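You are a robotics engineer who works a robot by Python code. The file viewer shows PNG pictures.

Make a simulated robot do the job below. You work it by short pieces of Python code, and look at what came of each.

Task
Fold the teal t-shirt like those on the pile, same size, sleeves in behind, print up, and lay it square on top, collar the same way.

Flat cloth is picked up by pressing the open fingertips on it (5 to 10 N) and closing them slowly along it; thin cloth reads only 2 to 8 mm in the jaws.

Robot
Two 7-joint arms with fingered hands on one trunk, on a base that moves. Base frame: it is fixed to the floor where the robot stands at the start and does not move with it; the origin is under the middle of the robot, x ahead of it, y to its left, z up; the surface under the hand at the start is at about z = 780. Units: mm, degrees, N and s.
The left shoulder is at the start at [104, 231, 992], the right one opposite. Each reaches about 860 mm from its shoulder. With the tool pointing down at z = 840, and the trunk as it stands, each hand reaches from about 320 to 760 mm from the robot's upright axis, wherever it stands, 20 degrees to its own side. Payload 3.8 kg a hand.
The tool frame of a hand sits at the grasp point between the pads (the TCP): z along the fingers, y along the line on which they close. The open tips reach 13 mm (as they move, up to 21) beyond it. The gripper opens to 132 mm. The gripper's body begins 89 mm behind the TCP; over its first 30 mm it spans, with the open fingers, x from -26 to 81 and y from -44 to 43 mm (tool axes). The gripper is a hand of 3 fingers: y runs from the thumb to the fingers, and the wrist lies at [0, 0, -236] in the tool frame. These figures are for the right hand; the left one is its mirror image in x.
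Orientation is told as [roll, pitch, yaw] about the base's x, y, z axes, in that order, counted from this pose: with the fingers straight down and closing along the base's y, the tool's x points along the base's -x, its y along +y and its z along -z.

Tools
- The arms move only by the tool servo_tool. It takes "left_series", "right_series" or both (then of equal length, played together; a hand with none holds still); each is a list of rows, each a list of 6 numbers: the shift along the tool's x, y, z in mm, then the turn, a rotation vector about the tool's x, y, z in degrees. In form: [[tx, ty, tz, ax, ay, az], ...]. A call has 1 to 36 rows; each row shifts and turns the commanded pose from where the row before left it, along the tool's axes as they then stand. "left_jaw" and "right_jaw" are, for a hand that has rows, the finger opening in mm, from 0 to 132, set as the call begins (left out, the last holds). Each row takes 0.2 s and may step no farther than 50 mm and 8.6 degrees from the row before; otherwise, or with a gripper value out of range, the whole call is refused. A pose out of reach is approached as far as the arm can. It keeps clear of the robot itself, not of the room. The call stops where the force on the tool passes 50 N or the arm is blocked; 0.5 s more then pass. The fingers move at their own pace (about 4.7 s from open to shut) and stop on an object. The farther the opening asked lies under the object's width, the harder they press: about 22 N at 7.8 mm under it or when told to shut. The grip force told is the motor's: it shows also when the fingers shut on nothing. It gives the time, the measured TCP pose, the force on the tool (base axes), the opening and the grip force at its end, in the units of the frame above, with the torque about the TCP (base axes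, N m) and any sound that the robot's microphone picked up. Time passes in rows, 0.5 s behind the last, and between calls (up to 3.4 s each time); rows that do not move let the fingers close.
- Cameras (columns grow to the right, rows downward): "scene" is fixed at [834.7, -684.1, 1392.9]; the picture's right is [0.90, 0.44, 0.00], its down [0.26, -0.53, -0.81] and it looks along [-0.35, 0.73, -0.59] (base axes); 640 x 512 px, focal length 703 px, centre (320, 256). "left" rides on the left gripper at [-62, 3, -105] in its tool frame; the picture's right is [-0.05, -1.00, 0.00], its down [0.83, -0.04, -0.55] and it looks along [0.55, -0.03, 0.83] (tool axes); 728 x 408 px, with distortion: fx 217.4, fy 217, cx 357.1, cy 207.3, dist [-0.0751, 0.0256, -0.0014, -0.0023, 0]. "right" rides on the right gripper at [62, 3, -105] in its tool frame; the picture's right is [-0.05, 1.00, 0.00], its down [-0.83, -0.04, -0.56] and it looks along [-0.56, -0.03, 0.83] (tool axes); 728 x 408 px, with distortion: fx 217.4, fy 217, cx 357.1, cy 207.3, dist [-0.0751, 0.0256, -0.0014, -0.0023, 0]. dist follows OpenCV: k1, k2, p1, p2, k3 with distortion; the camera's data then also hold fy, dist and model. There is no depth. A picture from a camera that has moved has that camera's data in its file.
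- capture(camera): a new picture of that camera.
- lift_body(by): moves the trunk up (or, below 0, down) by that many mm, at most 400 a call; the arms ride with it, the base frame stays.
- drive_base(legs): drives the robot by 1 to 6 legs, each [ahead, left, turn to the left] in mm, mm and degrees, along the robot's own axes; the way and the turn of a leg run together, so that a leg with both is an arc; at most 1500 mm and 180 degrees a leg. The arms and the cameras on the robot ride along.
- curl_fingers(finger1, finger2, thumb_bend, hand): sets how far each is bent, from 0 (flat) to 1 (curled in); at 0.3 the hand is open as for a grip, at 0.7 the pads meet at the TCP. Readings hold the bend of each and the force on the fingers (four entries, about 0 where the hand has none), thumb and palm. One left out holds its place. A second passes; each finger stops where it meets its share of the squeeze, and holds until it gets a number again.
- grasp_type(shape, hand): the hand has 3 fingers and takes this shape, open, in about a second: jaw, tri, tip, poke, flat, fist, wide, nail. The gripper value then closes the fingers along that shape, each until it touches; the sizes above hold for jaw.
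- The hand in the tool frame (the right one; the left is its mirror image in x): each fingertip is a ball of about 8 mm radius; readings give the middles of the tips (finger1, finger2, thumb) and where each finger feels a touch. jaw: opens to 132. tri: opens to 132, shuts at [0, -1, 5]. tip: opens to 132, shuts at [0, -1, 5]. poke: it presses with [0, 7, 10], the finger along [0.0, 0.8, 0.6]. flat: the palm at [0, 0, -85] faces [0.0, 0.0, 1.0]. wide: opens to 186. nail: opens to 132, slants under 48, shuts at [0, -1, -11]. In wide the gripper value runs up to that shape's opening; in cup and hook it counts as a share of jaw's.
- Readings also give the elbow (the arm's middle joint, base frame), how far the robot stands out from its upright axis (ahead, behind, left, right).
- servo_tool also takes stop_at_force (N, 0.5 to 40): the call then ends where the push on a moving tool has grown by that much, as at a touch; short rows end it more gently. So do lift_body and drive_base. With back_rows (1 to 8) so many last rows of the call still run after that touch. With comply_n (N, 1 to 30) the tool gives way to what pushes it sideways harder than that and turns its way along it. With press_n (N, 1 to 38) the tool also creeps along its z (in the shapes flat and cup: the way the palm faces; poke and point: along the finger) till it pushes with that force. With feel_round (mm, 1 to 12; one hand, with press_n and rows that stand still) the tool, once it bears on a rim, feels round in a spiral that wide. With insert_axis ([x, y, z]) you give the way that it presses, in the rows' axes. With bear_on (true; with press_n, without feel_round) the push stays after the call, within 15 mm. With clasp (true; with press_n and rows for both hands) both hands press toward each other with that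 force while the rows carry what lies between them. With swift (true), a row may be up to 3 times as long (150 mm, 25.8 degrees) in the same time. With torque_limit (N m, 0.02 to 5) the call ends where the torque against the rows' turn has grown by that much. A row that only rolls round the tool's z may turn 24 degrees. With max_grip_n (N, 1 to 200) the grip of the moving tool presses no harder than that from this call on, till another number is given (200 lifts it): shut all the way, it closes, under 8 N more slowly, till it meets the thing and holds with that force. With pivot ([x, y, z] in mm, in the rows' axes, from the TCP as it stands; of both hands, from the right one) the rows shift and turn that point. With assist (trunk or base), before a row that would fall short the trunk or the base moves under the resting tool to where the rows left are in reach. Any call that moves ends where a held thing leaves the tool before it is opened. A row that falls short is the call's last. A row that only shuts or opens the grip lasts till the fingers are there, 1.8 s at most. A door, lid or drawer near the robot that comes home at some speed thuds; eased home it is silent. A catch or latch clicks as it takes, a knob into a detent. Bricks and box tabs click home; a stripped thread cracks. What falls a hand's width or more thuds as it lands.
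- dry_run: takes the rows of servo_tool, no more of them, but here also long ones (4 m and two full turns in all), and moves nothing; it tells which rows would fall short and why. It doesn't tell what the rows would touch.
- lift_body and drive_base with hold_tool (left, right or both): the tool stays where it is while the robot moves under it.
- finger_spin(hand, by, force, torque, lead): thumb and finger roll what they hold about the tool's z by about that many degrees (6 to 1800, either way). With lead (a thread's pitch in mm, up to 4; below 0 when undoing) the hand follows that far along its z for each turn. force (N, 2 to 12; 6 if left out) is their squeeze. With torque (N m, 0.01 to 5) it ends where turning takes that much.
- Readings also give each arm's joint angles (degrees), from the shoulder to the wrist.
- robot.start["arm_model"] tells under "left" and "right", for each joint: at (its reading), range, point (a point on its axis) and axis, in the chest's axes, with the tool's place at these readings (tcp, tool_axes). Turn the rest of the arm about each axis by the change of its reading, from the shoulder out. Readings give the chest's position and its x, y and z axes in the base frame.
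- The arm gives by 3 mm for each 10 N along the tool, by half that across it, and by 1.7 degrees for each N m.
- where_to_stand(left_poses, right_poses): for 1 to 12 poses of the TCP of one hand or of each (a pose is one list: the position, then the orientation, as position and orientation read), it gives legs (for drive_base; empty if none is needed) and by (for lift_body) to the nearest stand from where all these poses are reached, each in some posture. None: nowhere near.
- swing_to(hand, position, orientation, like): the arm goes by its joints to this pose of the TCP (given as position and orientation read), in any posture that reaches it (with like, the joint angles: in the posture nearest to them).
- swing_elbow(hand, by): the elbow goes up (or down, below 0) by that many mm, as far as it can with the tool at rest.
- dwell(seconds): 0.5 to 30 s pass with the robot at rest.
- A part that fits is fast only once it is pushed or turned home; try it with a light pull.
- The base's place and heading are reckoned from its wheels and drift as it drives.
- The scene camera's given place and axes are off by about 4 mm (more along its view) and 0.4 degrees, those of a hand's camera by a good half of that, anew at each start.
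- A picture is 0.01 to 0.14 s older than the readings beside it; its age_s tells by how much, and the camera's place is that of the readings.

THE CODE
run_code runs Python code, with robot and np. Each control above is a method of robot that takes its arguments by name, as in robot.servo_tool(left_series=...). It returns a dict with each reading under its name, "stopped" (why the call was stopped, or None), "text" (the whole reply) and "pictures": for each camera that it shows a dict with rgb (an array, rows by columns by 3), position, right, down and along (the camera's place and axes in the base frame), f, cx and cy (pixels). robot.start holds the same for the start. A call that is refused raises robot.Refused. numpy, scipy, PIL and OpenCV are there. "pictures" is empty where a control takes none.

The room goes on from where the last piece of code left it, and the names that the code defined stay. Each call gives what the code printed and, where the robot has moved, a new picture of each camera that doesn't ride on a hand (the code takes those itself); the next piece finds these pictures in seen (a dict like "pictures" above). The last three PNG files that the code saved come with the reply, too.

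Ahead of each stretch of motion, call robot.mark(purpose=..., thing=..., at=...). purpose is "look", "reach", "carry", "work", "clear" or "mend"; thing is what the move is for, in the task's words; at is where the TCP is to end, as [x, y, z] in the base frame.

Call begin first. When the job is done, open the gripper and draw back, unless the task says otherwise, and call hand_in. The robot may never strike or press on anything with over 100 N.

Request:
begin()

```text
The code runs in /workdir/runs/start0.
time: 0.0
left_position: [533.0, 72.7, 1029.8]
left_orientation: [-0.4, 0.1, -0.2]
left_ft_force: [0.0, 0.0, 0.0]
left_moment: [0.0, 0.0, 0.0]
left_grip_width: 131.8
left_finger_force: 0.1
left_shape: jaw
left_bend: [0.3, 0.3, 0.3]
left_finger forces: [0.0, 0.1, 0.1, 0.0, 0.0, 0.0]
left_fingertips: [[-12.5, 73.6, 5.2], [12.0, 73.6, 4.2], [-0.3, -74.4, 4.4]]
left_joint angles: [157.5, 51.0, -89.7, 73.2, -57.5, 104.1, -32.5]
left_elbow: [359.9, 301.2, 1177.1]
right_position: [487.0, -365.0, 1044.8]
right_orientation: [-0.4, 0.1, -0.4]
right_ft_force: [0.0, 0.0, 0.0]
right_moment: [0.0, 0.0, 0.0]
right_grip_width: 131.8
right_finger_force: 0.1
right_shape: jaw
right_bend: [0.3, 0.3, 0.3]
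right_finger forces: [0.1, 0.0, 0.1, 0.0, 0.0, 0.0]
right_fingertips: [[12.5, 74.2, 4.8], [-12.2, 73.9, 5.8], [-0.2, -75.0, 4.2]]
right_joint angles: [163.9, 89.0, -97.6, 84.7, -65.2, 115.8, 122.0]
right_elbow: [249.0, -479.0, 1141.2]
trunk travel left (down, up): [-272.0, 209.0]
robot x, y, heading: [-0.2, 1.7, 0.0]
stands out: [620.0, 300.0, 370.0, 550.0]
chest position: [59.7, 0.2, 976.3]
chest axes: [[0.8282, 0.0, -0.5604], [0.0, 1.0, 0.0], [0.5604, 0.0, 0.8282]]
at 0 s; pictures: scene
```

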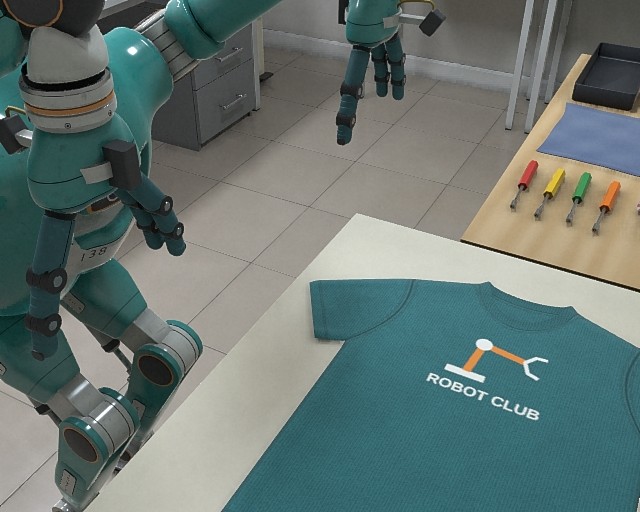

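```python
from PIL import Image
import json
print(robot.start.keys())
for c in ['scene','left','right']:
    r=robot.capture(camera=c)
    p=r['pictures'][c]
    print(c,{k:v for k,v in p.items() if k!='rgb'})
    im=Image.fromarray(p['rgb']); im=im.resize((im.width*2,im.height*2),Image.LANCZOS); im.save(f'{c}0.png')
    globals()['P0_'+c]=p
print(robot.start['arm_model'])
```

```text
dict_keys(['stopped', 'text', 'time', 'left_position', 'left_orientation', 'left_ft_force', 'left_moment', 'left_grip_width', 'left_finger_force', 'left_shape', 'left_bend', 'left_finger forces', 'left_fingertips', 'left_joint angles', 'left_elbow', 'right_position', 'right_orientation', 'right_ft_force', 'right_moment', 'right_grip_width', 'right_finger_force', 'right_shape', 'right_bend', 'right_finger forces', 'right_fingertips', 'right_joint angles', 'right_elbow', 'trunk travel left (down, up)', 'robot x, y, heading', 'stands out', 'chest position', 'chest axes', 'pictures', 'arm_model'])
scene {'position': array([ 834.7, -684.1, 1392.9]), 'right': array([0.8983, 0.4393, 0.    ]), 'down': array([ 0.2588, -0.5291, -0.8081]), 'along': array([-0.355,  0.726, -0.589]), 'f': 703.4, 'cx': 320.0, 'cy': 256.0, 'age_s': 0.104}
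left {'position': array([ 594.9,   76.5, 1134.9]), 'right': array([ 0.0468, -0.9989,  0.007 ]), 'down': array([-0.8304, -0.035 ,  0.5561]), 'along': array([-0.5553, -0.0318, -0.8311]), 'f': 217.4, 'cx': 357.1, 'cy': 207.3, 'fy': 217.0, 'dist': array([-0.0751,  0.0256, -0.0014, -0.0023,  0.    ]), 'model': 'radial', 'age_s': 0.108}
right {'position': array([ 424.7, -360.6, 1149.6]), 'right': array([ 0.0594,  0.9983, -0.006 ]), 'down': array([ 0.8304, -0.046 ,  0.5552]), 'along': array([ 0.5539, -0.038 , -0.8317]), 'f': 217.4, 'cx': 357.1, 'cy': 207.3, 'fy': 217.0, 'dist': array([-0.0751,  0.0256, -0.0014, -0.0023,  0.    ]), 'model': 'radial', 'age_s': 0.103}
{'left': {'at': [157.54, 50.95, -89.65, 73.17, -57.5, 104.08, -32.53], 'range': [[-66.0, 170.0], [-23.0, 147.0], [-147.0, 147.0], [2.0, 144.0], [-164.0, 164.0], [-115.0, 115.0], [-172.0, 172.0]], 'point': [[20.0, 173.9, 0.0], [27.8, 231.3, 37.5], [58.5, 260.7, 124.4], [136.3, 301.3, 334.4], [171.2, 240.1, 405.0], [229.8, 74.5, 505.5], [260.6, 74.1, 459.9]], 'axis': [[0.0, -0.9553, -0.2955], [-0.9241, -0.1129, 0.3651], [-0.3177, -0.3039, -0.8982], [0.9254, 0.1072, -0.3636], [-0.2899, 0.8182, -0.4966], [0.7032, 0.534, 0.4693], [-0.5592, 0.0078, 0.829]], 'slides': [False, False, False, False, False, False, False], 'tcp': [362.0, 72.7, 309.5], 'tool_axes': [[-0.829, 0.0044, -0.5592], [0.008, 1.0, -0.004], [0.5592, -0.0078, -0.829]]}, 'right': {'at': [163.95, 89.02, -97.57, 84.72, -65.19, 115.84, 121.96], 'range': [[-66.0, 170.0], [-23.0, 147.0], [-147.0, 147.0], [2.0, 144.0], [-164.0, 164.0], [-115.0, 115.0], [-172.0, 172.0]], 'point': [[20.0, -173.9, 0.0], [25.6, -231.1, 38.2], [34.0, -310.3, 93.1], [64.9, -478.9, 242.9], [103.8, -459.3, 332.6], [183.4, -363.3, 492.0], [214.2, -363.7, 446.4]], 'axis': [[0.0, -0.9553, 0.2955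], [0.961, -0.0817, -0.2642], [0.0862, -0.8191, 0.5671], [-0.918, 0.1558, 0.3646], [0.3933, 0.4743, 0.7876], [-0.4308, 0.8519, -0.2979], [0.5596, -0.0068, -0.8287]], 'slides': [False, False, False, False, False, False, False], 'tcp': [315.7, -364.9, 296.1], 'tool_axes': [[-0.8287, 0.0067, -0.5597], [0.0093, 1.0, -0.0019], [0.5596, -0.0068, -0.8287]]}}
at 0 s; pictures: scene0.png, left0.png, right0.png
```

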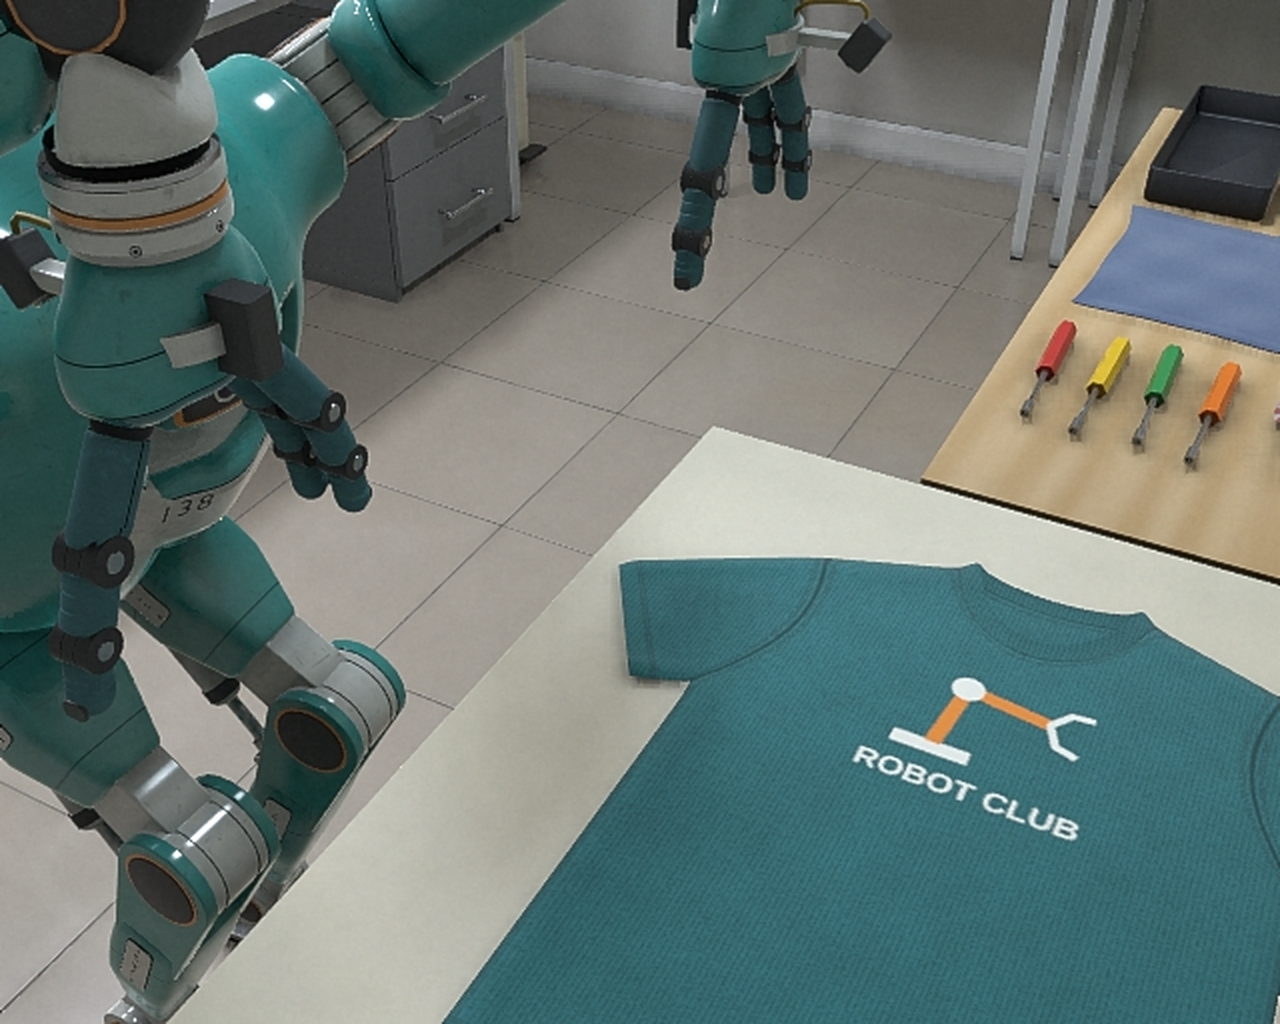

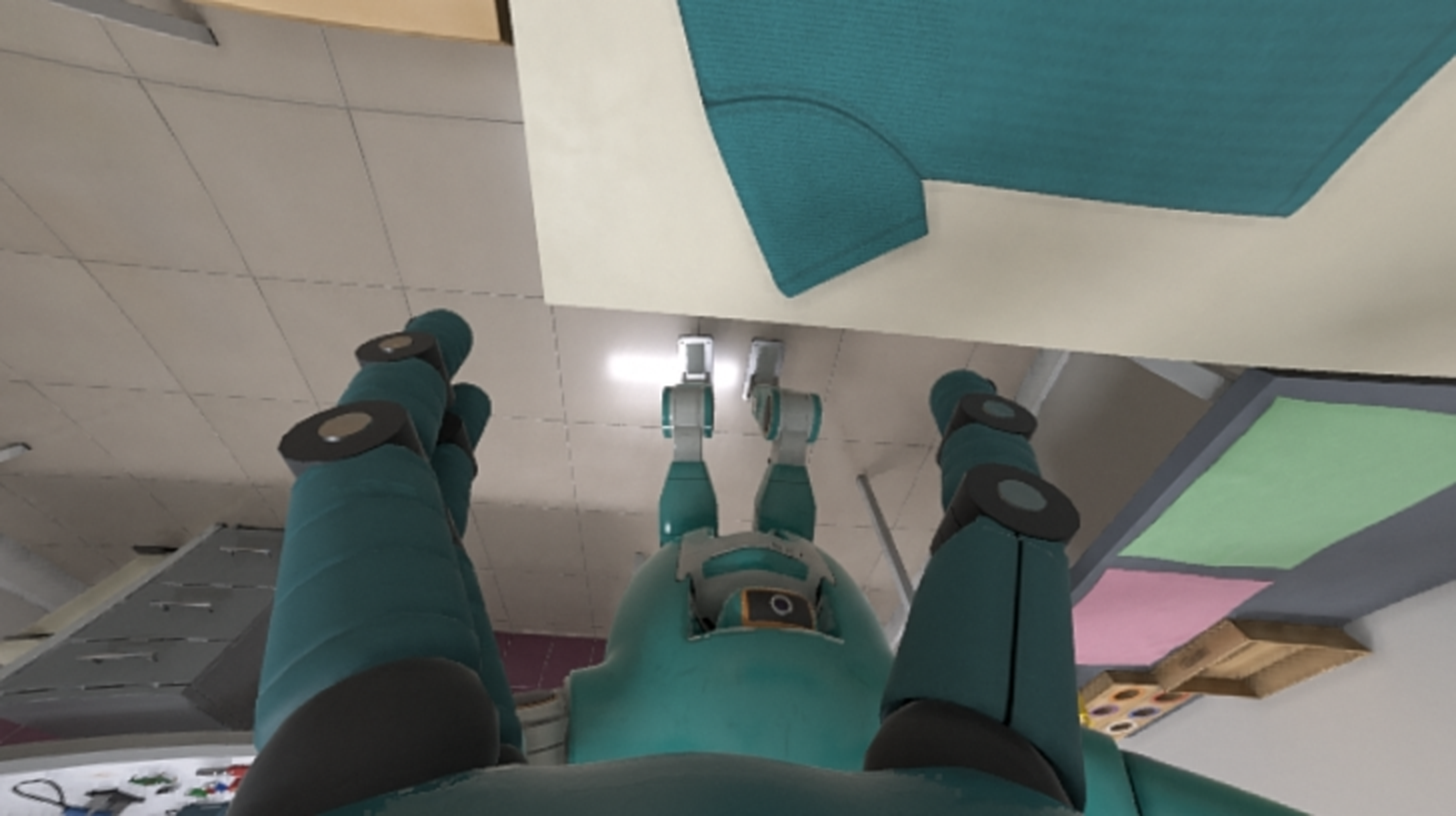

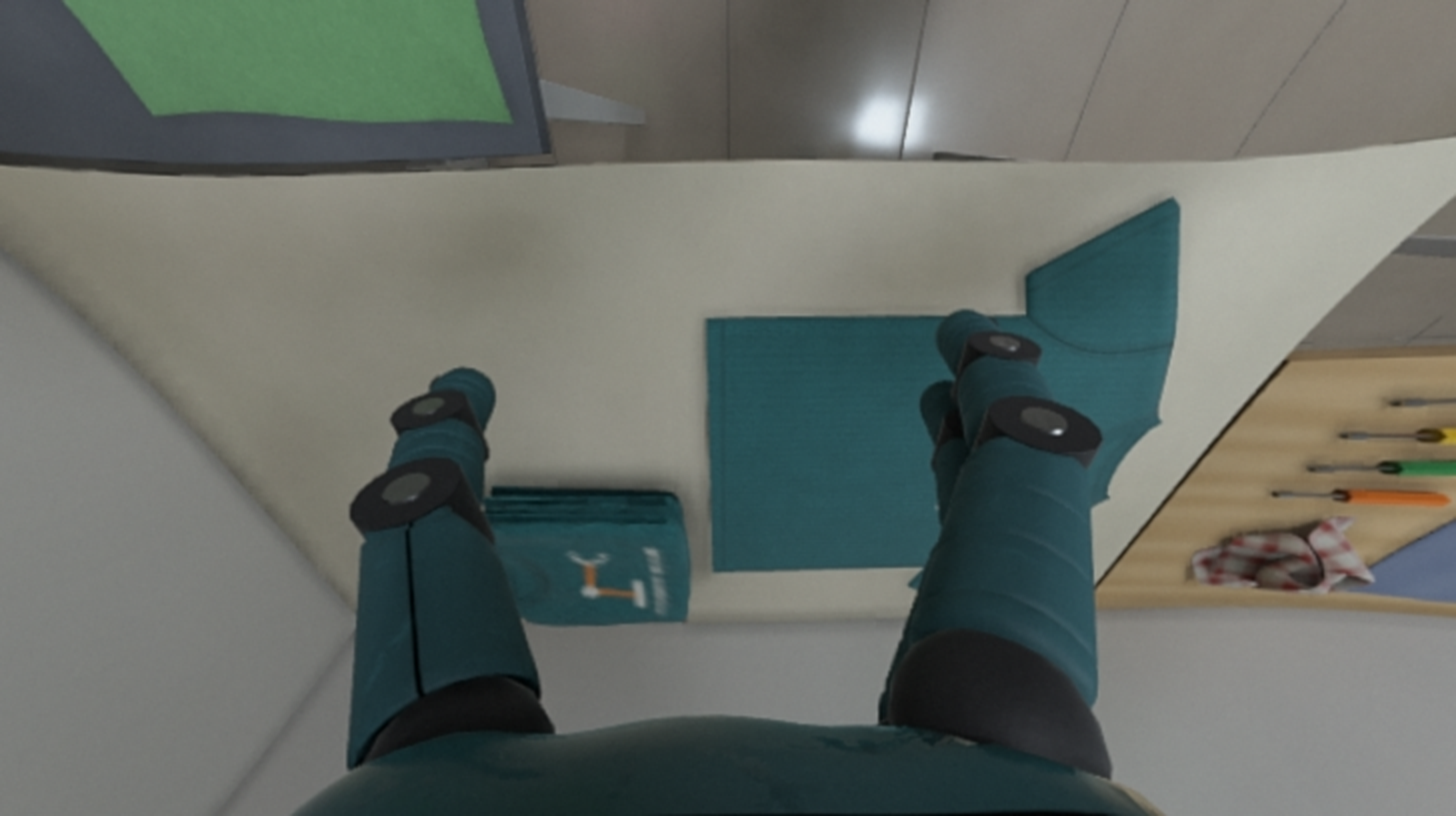

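```python
import cv2
from PIL import ImageDraw
def proj(p,X):
    X=np.asarray(X,float); d=X-p['position']
    x=d@p['right']; y=d@p['down']; z=d@p['along']
    zz=np.where(z>1e-6,z,np.nan)
    a=x/zz;b=y/zz
    if 'dist' in p:
        k1,k2,p1,p2,k3=p['dist']; r2=a*a+b*b
        r2=np.where(r2<6,r2,np.nan)
        s=1+k1*r2+k2*r2**2+k3*r2**3
        a,b=a*s+2*p1*a*b+p2*(r2+2*a*a), b*s+p1*(r2+2*b*b)+2*p2*a*b
    return np.stack([p['cx']+p['f']*a,p['cy']+p.get('fy',p['f'])*b],-1)
def ray(p,u,v):
    if 'dist' in p:
        K=np.array([[p['f'],0,p['cx']],[0,p['fy'],p['cy']],[0,0,1.]])
        a,b=cv2.undistortPointsIter(np.array([[[u,v]]],float),K,np.array(p['dist'],float),None,None,(3,100,1e-9))[0,0]
    else:
        a=(u-p['cx'])/p['f'];b=(v-p['cy'])/p['f']
    d=p['along']+a*p['right']+b*p['down']; return d/np.linalg.norm(d)
def unproj(p,u,v,z=780):
    d=ray(p,u,v); return p['position']+d*(z-p['position'][2])/d[2]
def ortho(p,name,xr=(250,1200),yr=(-950,550),z=780,s=1.0,grid=100,pts=None):
    # picture: up=+x, left=+y
    xs=np.arange(xr[1],xr[0],-1/s); ys=np.arange(yr[1],yr[0],-1/s)
    Y,X=np.meshgrid(ys,xs)
    uv=proj(p,np.stack([X,Y,np.full_like(X,z)],-1))
    uv=np.nan_to_num(uv,nan=-10).astype(np.float32)
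    im=cv2.remap(p['rgb'],uv[...,0],uv[...,1],cv2.INTER_CUBIC)
    I=Image.fromarray(im); D=ImageDraw.Draw(I,'RGBA')
    if grid:
        for x in range(int(np.ceil(xr[0]/grid)*grid),int(xr[1]),grid):
            r=(xr[1]-x)*s; D.line([(0,r),(I.width,r)],fill=(255,255,0,70)); D.text((2,r),str(x),fill=(255,0,0,255))
        for y in range(int(np.ceil(yr[0]/grid)*grid),int(yr[1]),grid):
            c=(yr[1]-y)*s; D.line([(c,0),(c,I.height)],fill=(255,255,0,70)); D.text((c+2,2),str(y),fill=(255,0,0,255))
    if pts is not None:
        for q in pts:
            c=(yr[1]-q[1])*s; r=(xr[1]-q[0])*s; D.ellipse([c-3,r-3,c+3,r+3],outline=(255,0,0,255))
    if name: I.save(name)
    return im
ortho(P0_scene,'o_scene.png');ortho(P0_left,'o_left.png');ortho(P0_right,'o_right.png');
```

```text
at 0 s; pictures: o_scene.png, o_left.png, o_right.png
```

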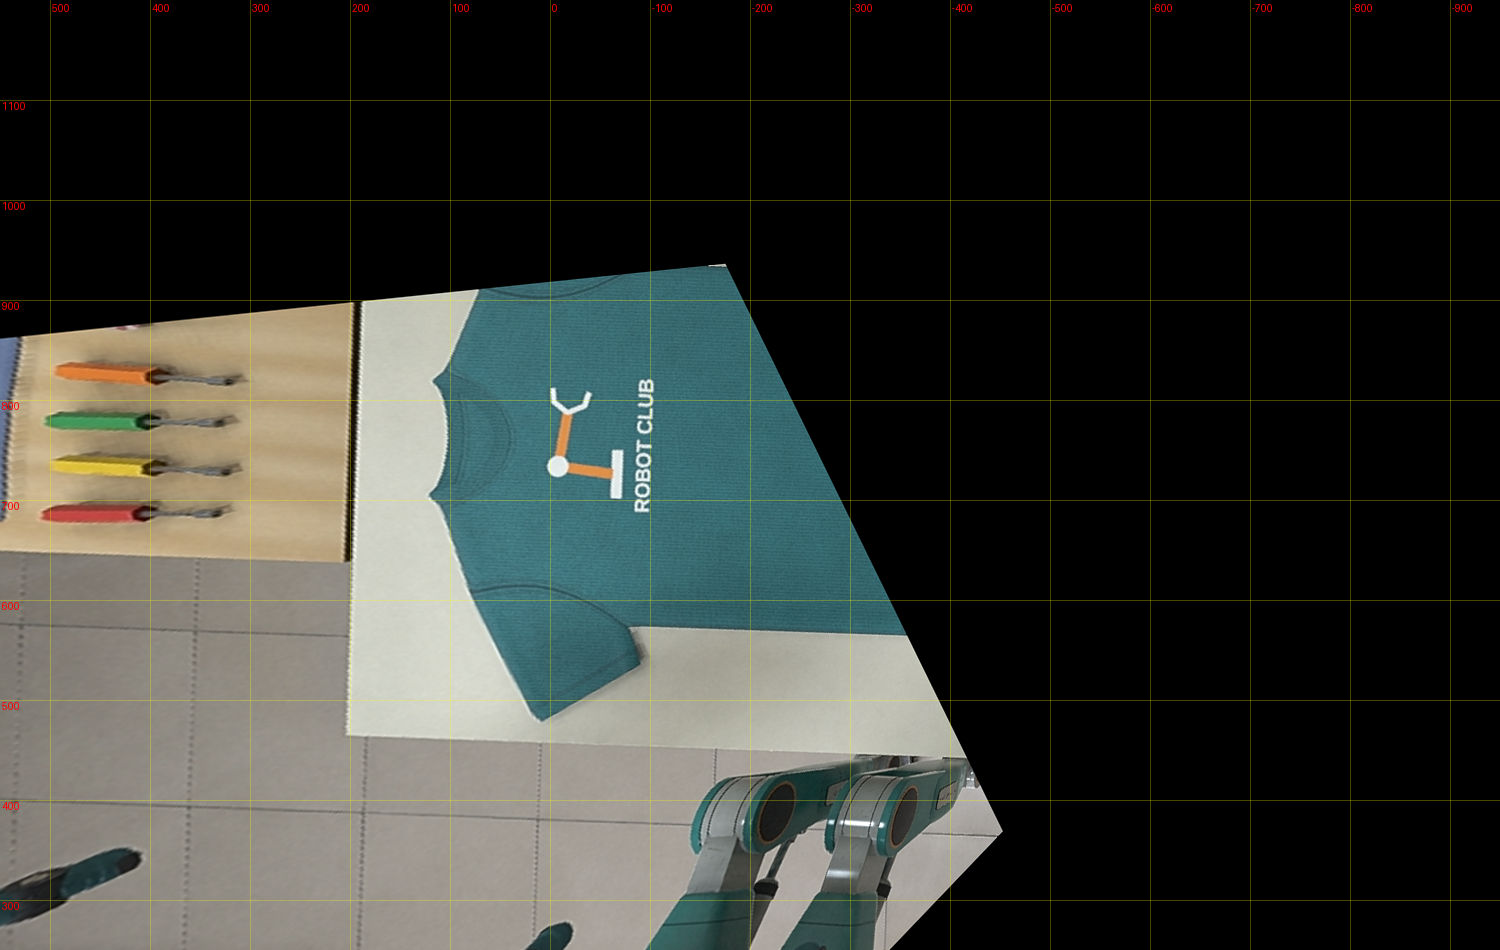

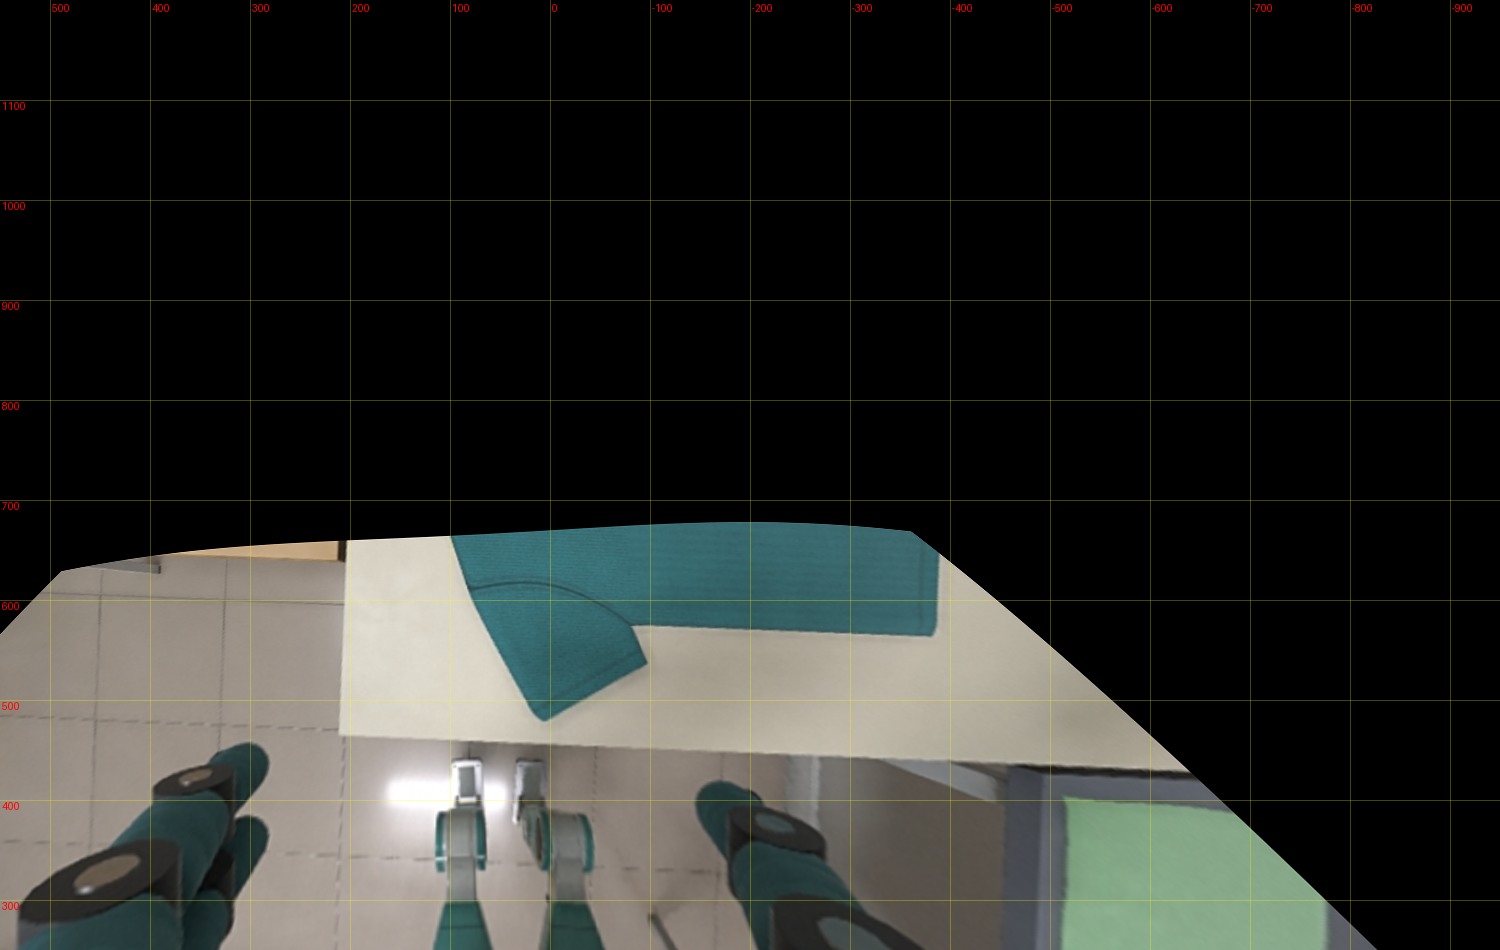

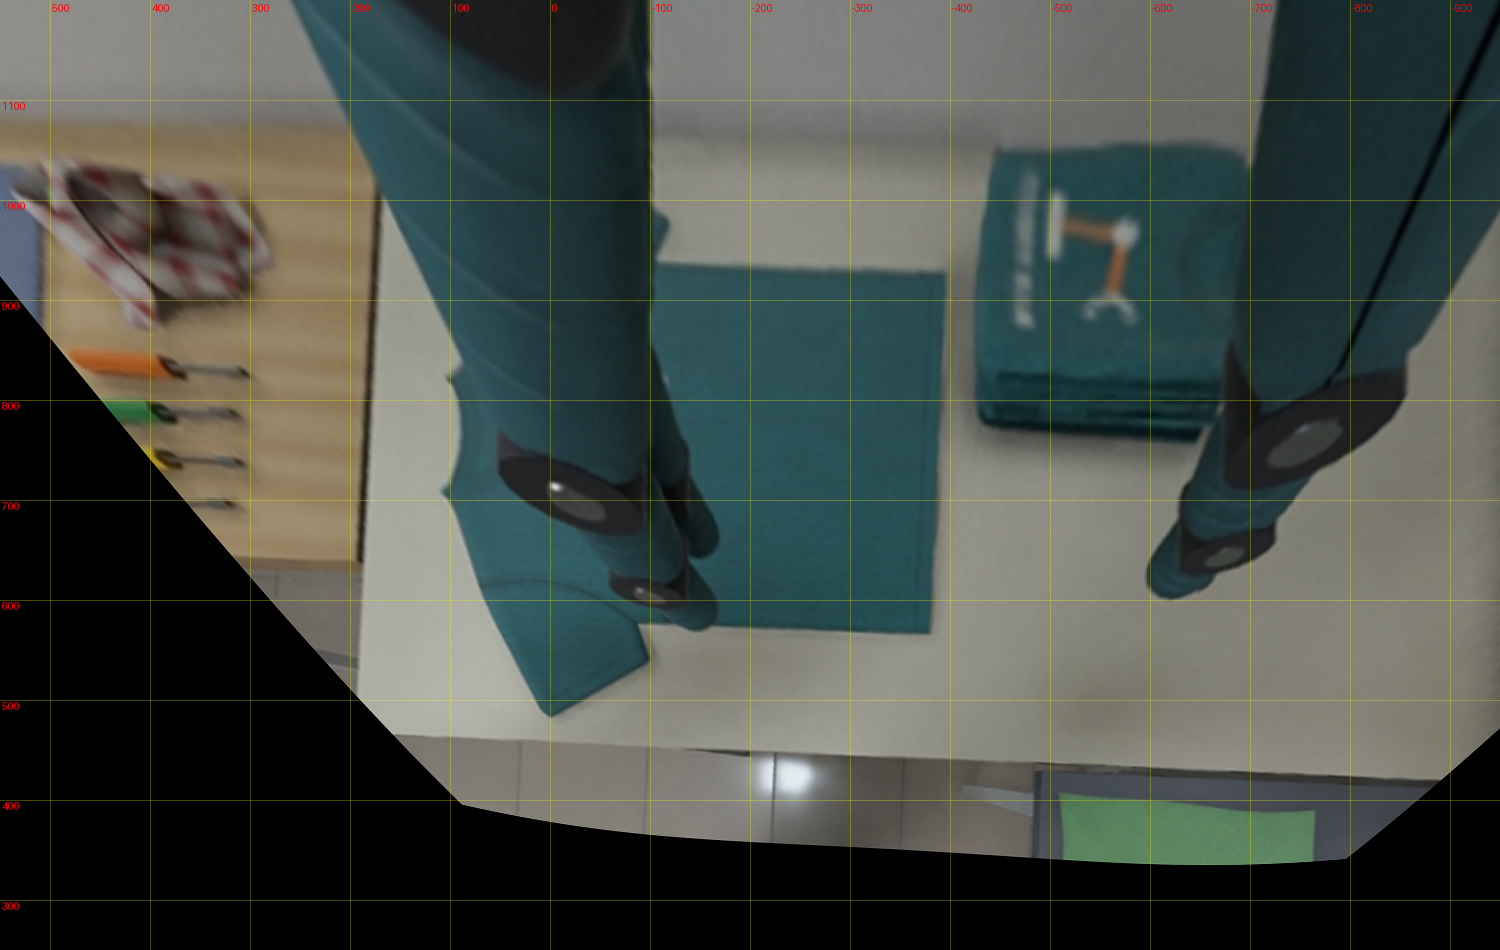

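```python
def crop(p,box,name,s=6):
    im=Image.fromarray(p['rgb']).crop(box); im=im.resize((im.width*s,im.height*s),Image.BICUBIC); im.save(name)
# average several frames for less grain
def cap(c,n=1):
    ps=[robot.capture(camera=c)['pictures'][c] for i in range(n)]
    p=dict(ps[-1]); p['rgb']=np.mean([q['rgb'].astype(float) for q in ps],0).round().astype(np.uint8); return p
P0_right=cap('right',4)
im=Image.fromarray(np.clip((P0_right['rgb']/255.)**0.6*255,0,255).astype(np.uint8)).crop((220,220,380,330)).resize((1280,880),Image.BICUBIC); im.save('pile.png')
def tri(obs):
    A=np.zeros((3,3));b=np.zeros(3)
    for p,u,v in obs:
        d=ray(p,u,v);M=np.eye(3)-np.outer(d,d);A+=M;b+=M@p['position']
    X=np.linalg.solve(A,b)
    return X.round(1),[round(float(np.linalg.norm(np.cross(X-p['position'],ray(p,u,v)))),1) for p,u,v in obs]
print('knee R',tri([(P0_scene,105,425),(P0_left,395,207)]))
print('knee L',tri([(P0_scene,172,362),(P0_left,344,205)]))
print('belly badge',tri([(P0_scene,110,200),(P0_left,391,303)]))
print('pelvis',tri([(P0_scene,100,262),(P0_left,378,268)]))
for c,pp,pts in [('scene',P0_scene,[(620,563),(630,676),(692,681),(830,559),(977,563),(1143,612),(1279,696),(715,427),(442,1023)]),('left',P0_left,[(790,297),(928,233),(923,180),(1288,217),(705,105),(546,303)]),('right',P0_right,[(707,319),(713,572),(1175,198),(1027,275),(1027,316),(1160,421),(1109,498),(910,585)])]:
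    print(c,[unproj(pp,u/2-.25,v/2-.25)[:2].round(0).tolist() for u,v in pts])
for L,Rr in [([[950,-655,840,0,0,90]],[[780,-655,840,0,0,90]]),([[950,-655,840,0,-40,0]],[[780,-655,840,0,-40,0]]),([[860,85,790,0,0,90]],[[850,-370,790,0,0,90]]),([[660,85,790,0,0,90]],[[650,-370,790,0,0,90]])]:
    r=robot.where_to_stand(left_poses=L,right_poses=Rr); print(r['text'])
```

```text
knee R (array([ 122.8, -102.5,  413.4]), [1.8, 1.8])
knee L (array([111.7, 102.5, 386.5]), [6.5, 6.5])
belly badge (array([162.7, -22.2, 854.3]), [7.1, 7.1])
pelvis (array([102.6, -11. , 708.6]), [2.9, 2.9])
scene [[479.0, 11.0], [537.0, -91.0], [575.0, -78.0], [610.0, 80.0], [705.0, 121.0], [820.0, 118.0], [911.0, 72.0], [468.0, 203.0], [565.0, -356.0]]
left [[479.0, 5.0], [537.0, -97.0], [574.0, -82.0], [564.0, -382.0], [611.0, 81.0], [466.0, 210.0]]
right [[567.0, -378.0], [929.0, -395.0], [484.0, 3.0], [540.0, -98.0], [578.0, -85.0], [706.0, 107.0], [822.0, 104.0], [979.0, -115.0]]
legs: None
by: None
legs: None
by: None
legs: [[300.0, -150.0, 0.0]]
by: 0.0
legs: [[75.0, -75.0, 0.0]]
by: 0.0
at 0 s; pictures: scene, pile.png
```

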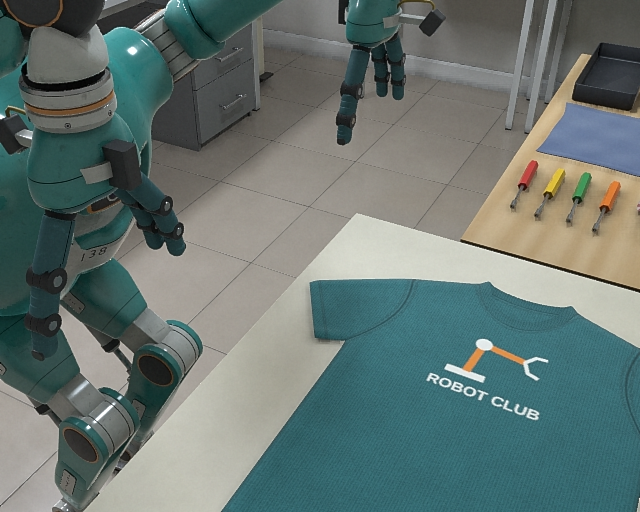

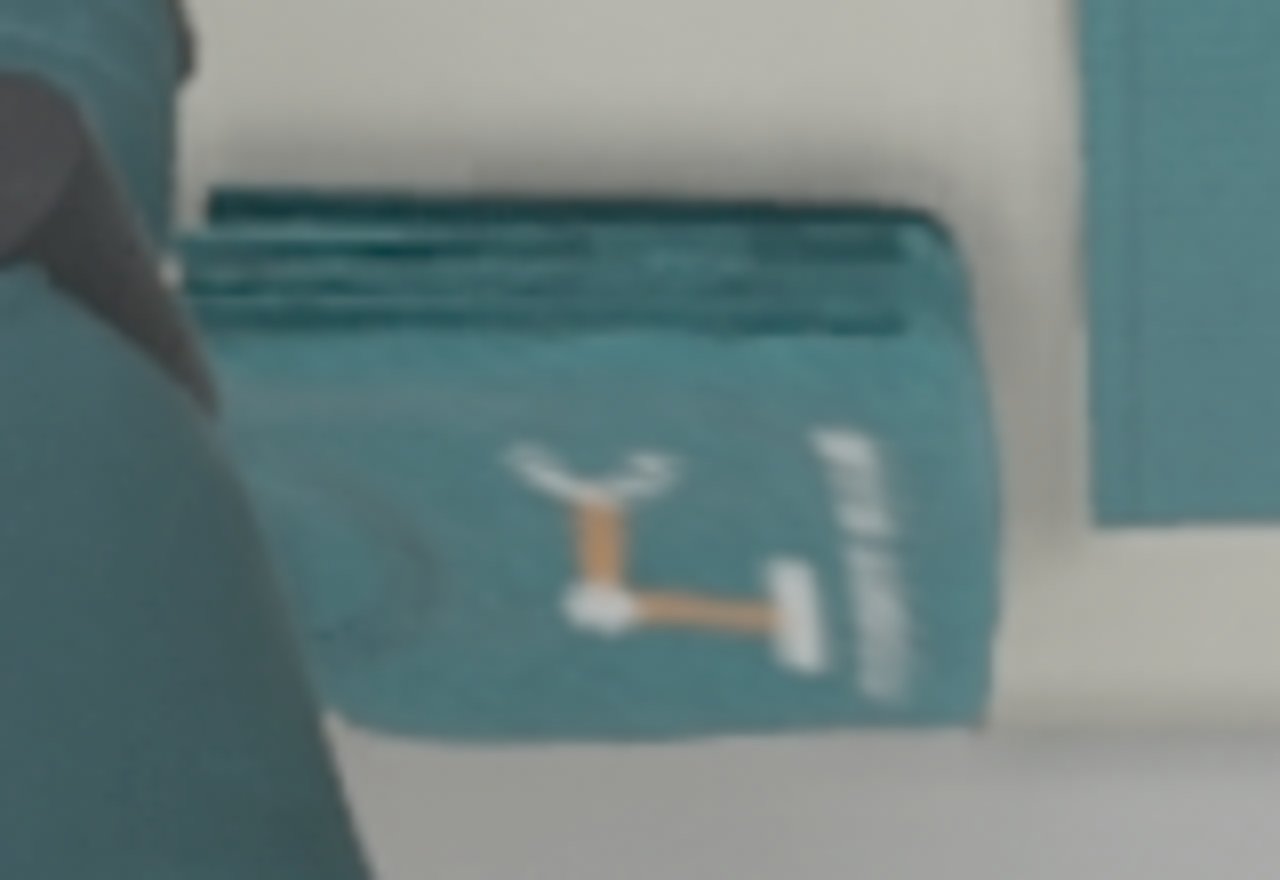

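```python
P0_scene=cap('scene',6); P0_left=cap('left',6)
crop(P0_scene,(440,260,640,400),'c1.png',6)
crop(P0_scene,(290,260,440,380),'c2.png',7)
for L,Rr in [(None,[[950,-650,840,0,0,90]]),(None,[[950,-650,840,0,-30,0]]),([[780,-650,840,0,0,90]],None),([[950,-430,840,0,0,0]],[[780,-430,840,0,0,0]]),([[780,-430,840,0,0,0]],[[950,-430,840,0,0,0]]),([[950,-430,840,0,-30,0]],[[780,-430,840,0,-30,0]]),([[950,-430,840,0,-30,-60]],[[780,-430,840,0,-30,-60]]),([[950,-650,1080,0,-70,-45]],[[780,-650,1080,0,-70,-45]])]:
    kw={}
    if L: kw['left_poses']=L
    if Rr: kw['right_poses']=Rr
    r=robot.where_to_stand(**kw); print(L,Rr,r['text'].replace('\n',' '))
r=robot.dry_run(left_series=[[-330,0,240,0,0,0]]); print(r)
```

```text
None [[950, -650, 840, 0, 0, 90]] legs: [[375.0, -150.0, 0.0], [0.0, 0.0, 30.0]] by: 100.0
None [[950, -650, 840, 0, -30, 0]] legs: [[300.0, -150.0, 0.0], [0.0, 0.0, 15.0]] by: 0.0
[[780, -650, 840, 0, 0, 90]] None legs: [[225.0, -225.0, 0.0], [0.0, 0.0, -90.0]] by: 0.0
[[950, -430, 840, 0, 0, 0]] [[780, -430, 840, 0, 0, 0]] legs: [[375.0, -150.0, 0.0], [0.0, 0.0, -30.0]] by: 100.0
[[780, -430, 840, 0, 0, 0]] [[950, -430, 840, 0, 0, 0]] legs: [[375.0, -150.0, 0.0], [0.0, 0.0, -15.0]] by: 100.0
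[[950, -430, 840, 0, -30, 0]] [[780, -430, 840, 0, -30, 0]] legs: [[375.0, -150.0, 0.0], [0.0, 0.0, -30.0]] by: 100.0
[[950, -430, 840, 0, -30, -60]] [[780, -430, 840, 0, -30, -60]] legs: [[300.0, -150.0, 0.0], [0.0, 0.0, -30.0]] by: 0.0
[[950, -650, 1080, 0, -70, -45]] [[780, -650, 1080, 0, -70, -45]] legs: [[375.0, -150.0, 0.0], [0.0, 0.0, -30.0]] by: 100.0
{'stopped': None, 'text': 'left hand would fall short: row 1 (row 1: the arm is stretched; short by 220.0 mm and 0.0 degrees; no clear posture reaches the last pose from here; it does with the base 200.0 mm ahead and 0.0 to the left and the trunk moved by -150.0; with assist the robot looks for a place from which the rows are in reach)\nleft fingertips at the last pose, as now bent (base frame): [[875.0, 143.0, 784.0], [851.0, 143.0, 784.0], [862.0, -6.0, 786.0]]', 'left hand would fall short': 'row 1 (row 1: the arm is stretched; short by 220.0 mm and 0.0 degrees; no clear posture reaches the last pose from here; it does with the base 200.0 mm ahead and 0.0 to the left and the trunk moved by -150.0; with assist the robot looks for a place from which the rows are in reach)', 'left fingertips at the last pose, as now bent (base frame)': [[875.0, 143.0, 784.0], [851.0, 143.0, 784.0], [862.0, -6.0, 786.0]], 'pictures': {}}
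at 0 s; pictures: scene, c1.png, c2.png
```

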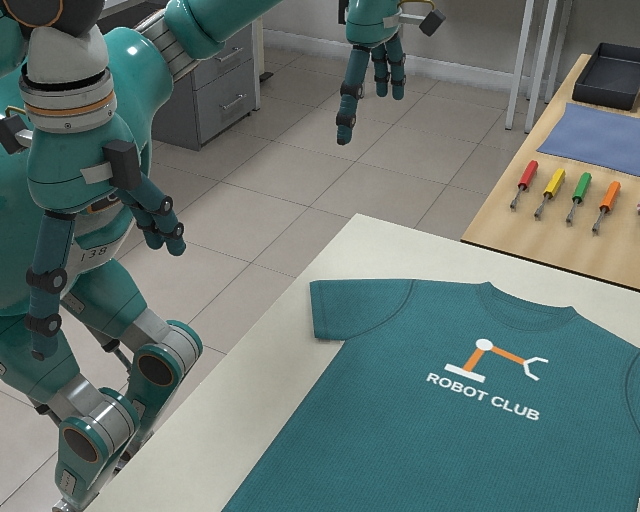

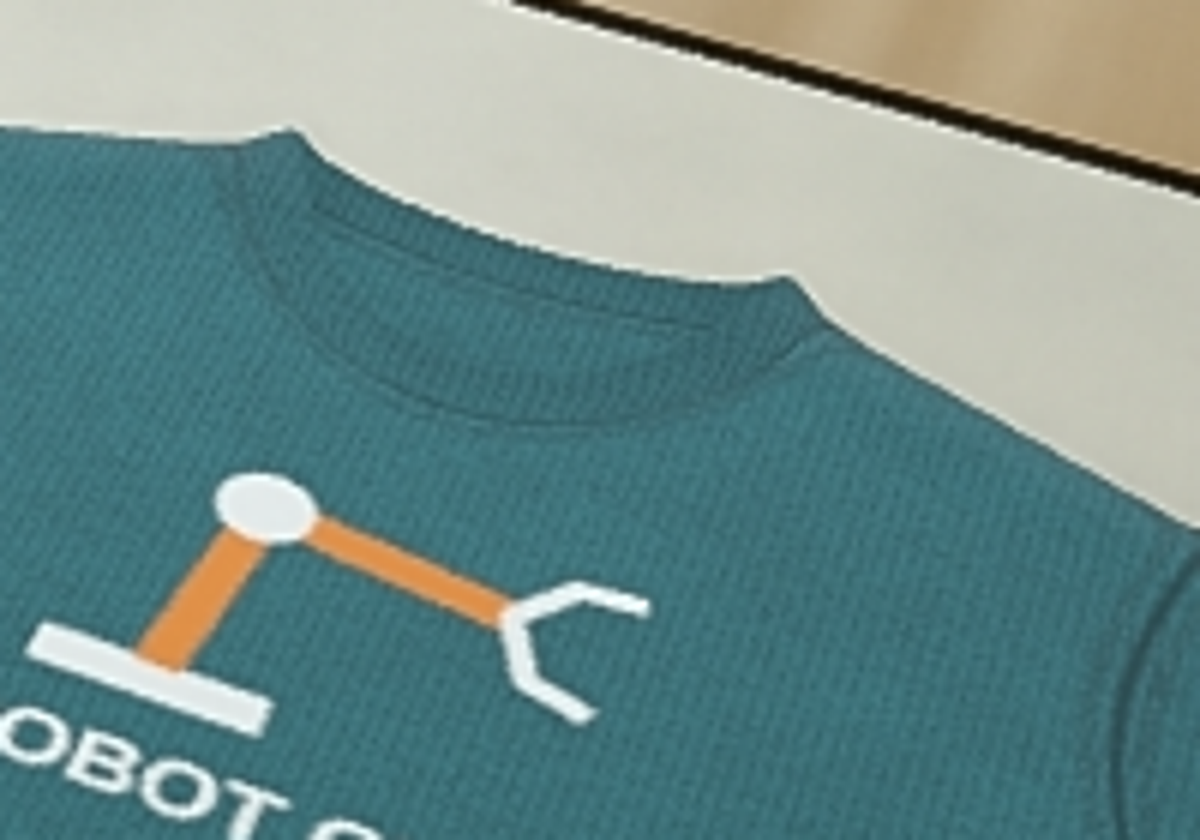

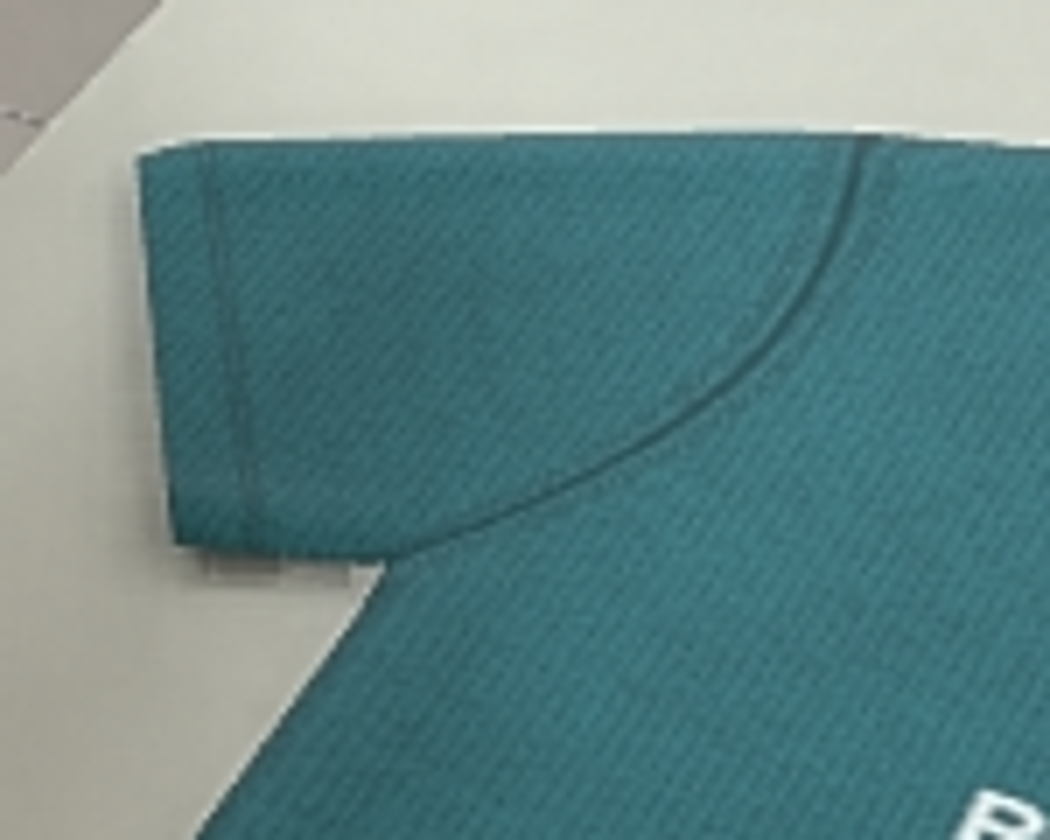

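```python
from scipy.spatial.transform import Rotation as Rot
from scipy.optimize import least_squares
AM=robot.start['arm_model']
R0=np.diag([-1.,1,-1])
def ori2R(o): return Rot.from_euler('xyz',o,degrees=True).as_matrix()@R0
def R2ori(R): return Rot.from_matrix(R@R0.T).as_euler('xyz',degrees=True)
def rv(ax,a):
    x,y,z=ax;c=np.cos(a);s=np.sin(a);C=1-c
    return np.array([[c+x*x*C,x*y*C-z*s,x*z*C+y*s],[y*x*C+z*s,c+y*y*C,y*z*C-x*s],[z*x*C-y*s,z*y*C+x*s,c+z*z*C]])
def fk(h,q,full=False):
    m=AM[h];R=np.eye(3);t=np.zeros(3);P=[];A=[]
    for i in range(7):
        ax=np.array(m['axis'][i]);ax=ax/np.linalg.norm(ax);p=np.array(m['point'][i])
        P.append(R@p+t);A.append(R@ax)
        Ri=rv(ax,np.radians(q[i]-m['at'][i])); t=t+R@(p-Ri@p); R=R@Ri
    T=np.array(m['tool_axes']).T
    if full: return R@np.array(m['tcp'])+t,R@T,np.array(P),np.array(A)
    return R@np.array(m['tcp'])+t,R@T
C0p=np.array(robot.start['chest position']);C0R=np.array(robot.start['chest axes']).T
for h in ['left','right']:
    p,R=fk(h,AM[h]['at']);print(C0p+C0R@p,R2ori(C0R@R))
def Rz(a): return rv([0,0,1],np.radians(a))
def chest(bx,by,hd,dz=0):
    return np.array([bx,by,dz])+Rz(hd)@C0p,Rz(hd)@C0R
def ik(h,pos,R,ch,q0=None,tries=4,margin=3):
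    cp,cR=ch; p=cR.T@(np.array(pos)-cp);Rt=cR.T@R
    lo,hi=np.array(AM[h]['range']).T; lo=lo+margin;hi=hi-margin
    def f(q):
        a,B=fk(h,q); return np.r_[a-p,Rot.from_matrix(B@Rt.T).as_rotvec()*300]
    def J(q):
        a,B,P,A=fk(h,q,True); return np.vstack([np.cross(A,a-P).T,A.T*300])*np.pi/180
    best=None;rng=np.random.default_rng(0)
    for k in range(tries):
        s=np.clip(np.array(q0 if q0 is not None else AM[h]['at'],float)+(rng.normal(0,40,7) if k else 0),lo+.1,hi-.1)
        r=least_squares(f,s,J,bounds=(lo,hi),max_nfev=60)
        e=np.linalg.norm(r.fun)
        if best is None or e<best[0]: best=(e,r.x)
        if e<0.5: break
    return best
ch=chest(0,0,0)
for z in [795,900,1000,1100,1200]:
  for tilt in [0,30,60,90]:
    s=''
    for x in range(250,901,50):
        e,q=ik('left',[x,220,z],rv([0,1,0],-np.radians(tilt))@ori2R([0,0,90]),ch,tries=2)
        s+= f'{x} ' if e<1 else '... '
    print(z,tilt,s)
```

```text
[ 532.9522   72.9    1029.7631] [-0.4469713   0.08165055 -0.25196174]
[ 487.09718 -364.7     1044.61174] [-0.38937025  0.05035036 -0.38226286]
795 0 ... ... ... 400 450 500 ... ... 650 ... ... ... ... ... 
795 30 ... ... ... ... ... 500 550 600 ... ... ... 800 ... ... 
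795 60 ... ... ... ... ... ... ... 600 650 700 750 800 850 ... 
795 90 ... ... ... ... ... ... ... ... 650 700 750 800 850 900 
900 0 ... ... 350 400 450 500 550 600 650 ... ... ... ... ... 
900 30 ... ... ... ... 450 500 550 600 650 ... 750 ... ... ... 
900 60 ... ... ... ... ... ... ... ... 650 700 750 800 ... 900 
900 90 ... ... ... ... ... ... ... ... ... ... 750 800 850 900 
1000 0 250 300 350 400 450 500 550 600 ... ... ... ... ... ... 
1000 30 ... ... ... 400 450 500 ... ... ... 700 750 ... ... ... 
1000 60 ... ... ... ... ... ... ... 600 650 700 750 ... 850 900 
1000 90 ... ... ... ... ... ... ... ... ... ... ... ... ... 900 
1100 0 ... ... ... ... ... ... ... 600 ... ... ... ... ... ... 
1100 30 ... ... 350 400 450 500 550 600 650 700 ... ... ... ... 
1100 60 ... ... ... ... 450 500 550 600 650 700 ... 800 ... ... 
1100 90 ... ... ... ... ... ... ... 600 650 700 750 800 850 900 
1200 0 ... ... ... ... ... ... ... ... ... ... ... ... ... ... 
1200 30 ... ... ... ... ... ... 550 600 ... ... ... ... ... ... 
1200 60 ... ... ... 400 450 500 550 600 650 700 750 800 ... ... 
1200 90 ... ... ... ... ... 500 ... 600 650 700 750 800 850 900
at 0 s; pictures: none, as the robot has not moved
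```

```python
import time
def ik1(h,p,Rt,q,lo,hi,it=60):
    q=np.array(q,float)
    for k in range(it):
        a,B,P,A=fk(h,q,True)
        E=Rt@B.T; w=0.5*np.array([E[2,1]-E[1,2],E[0,2]-E[2,0],E[1,0]-E[0,1]]); s=np.linalg.norm(w); c=(np.trace(E)-1)/2
        if s>1e-9: w=w/s*np.arctan2(s,c)
        e=np.r_[p-a,w*300]; n=np.linalg.norm(e)
        if n<0.3: break
        Jm=np.vstack([np.cross(A,a-P).T,A.T*300])*np.pi/180
        e=e*min(1,120/n)
        free=np.ones(7,bool)
        for _ in range(3):
            Jf=Jm*free; dq=Jf.T@np.linalg.solve(Jf@Jf.T+0.05*np.eye(6),e)
            bad=((q>=hi-1e-6)&(dq>0))|((q<=lo+1e-6)&(dq<0))
            if not bad.any(): break
            free&=~bad
        dq*=min(1,25/max(1e-9,np.abs(dq).max()))
        q=np.clip(q+dq,lo,hi)
    return n,q
def ik(h,pos,R,ch,q0=None,tries=8,margin=2):
    cp,cR=ch; p=cR.T@(np.array(pos,float)-cp);Rt=cR.T@R
    lo,hi=np.array(AM[h]['range']).T; lo=lo+margin;hi=hi-margin
    best=None;rng=np.random.default_rng(0)
    for k in range(tries):
        s=np.clip(np.array(q0 if q0 is not None else AM[h]['at'],float)+(rng.normal(0,35,7) if k else 0),lo,hi)
        e,q=ik1(h,p,Rt,s,lo,hi,35)
        if best is None or e<best[0]: best=(e,q)
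        if e<0.5: break
    return best
def Ry(a): return rv([0,1,0],np.radians(a))
def Rx(a): return rv([1,0,0],np.radians(a))
t0=time.time()
for z in [795,900,1000,1100,1200]:
  for tilt in [0,30,60]:
    s='';q=None
    for x in range(250,901,50):
        e,qq=ik('left',[x,220,z],Ry(-tilt)@ori2R([0,0,90]),ch,q0=q,tries=3)
        if e<1:q=qq
        s+= f'{x} ' if e<1 else '... '
    print(z,tilt,s)
print(time.time()-t0)
for h,y in [('left',220),('right',-220)]:
  for x in [330,500,660,690]:
    e,q=ik(h,[x,y,797],ori2R([0,0,90]),ch);print(h,x,round(e,1),q.round())
```

```text
795 0 ... ... ... 400 450 500 550 600 650 700 ... ... ... ... 
795 30 ... ... ... ... ... 500 550 600 650 700 750 800 ... ... 
795 60 ... ... ... ... ... ... ... 600 650 700 750 800 850 900 
900 0 ... ... 350 400 450 500 550 600 650 700 ... ... ... ... 
900 30 ... ... ... ... 450 500 550 600 650 700 750 800 ... ... 
900 60 ... ... ... ... ... ... ... 600 650 700 750 800 850 900 
1000 0 250 300 350 400 450 500 550 600 650 ... ... ... ... ... 
1000 30 ... ... ... 400 450 500 550 600 650 700 750 800 ... ... 
1000 60 ... ... ... ... ... ... 550 600 650 700 750 800 850 900 
1100 0 ... ... ... ... ... ... 550 600 ... ... ... ... ... ... 
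1100 30 ... ... 350 400 450 500 550 600 650 700 750 ... ... ... 
1100 60 ... ... ... ... 450 500 550 600 650 700 750 800 850 ... 
1200 0 ... ... ... ... ... ... ... ... ... ... ... ... ... ... 
1200 30 ... ... ... ... ... ... 550 600 650 ... ... ... ... ... 
1200 60 ... ... ... 400 450 500 550 600 650 700 750 800 ... ... 
2.2846102714538574
left 330 16.3 [ 79.  73. -20. 142. -77. 113.  86.]
left 500 0.0 [ 148.   78. -112.  112.  -71.   73.   56.]
left 660 0.1 [ 138.   56. -109.   65.  -63.   79.   31.]
left 690 0.2 [ 135.   50. -108.   51.  -62.   82.   25.]
right 330 16.3 [ 79.  73. -20. 142. -77. 113.  86.]
right 500 0.0 [ 139.   79. -101.  112.  -74.   78.   58.]
right 660 0.1 [132.  58. -97.  65. -71.  84.  33.]
right 690 0.0 [131.  51. -97.  51. -71.  86.  26.]
at 0 s; pictures: none, as the robot has not moved
```

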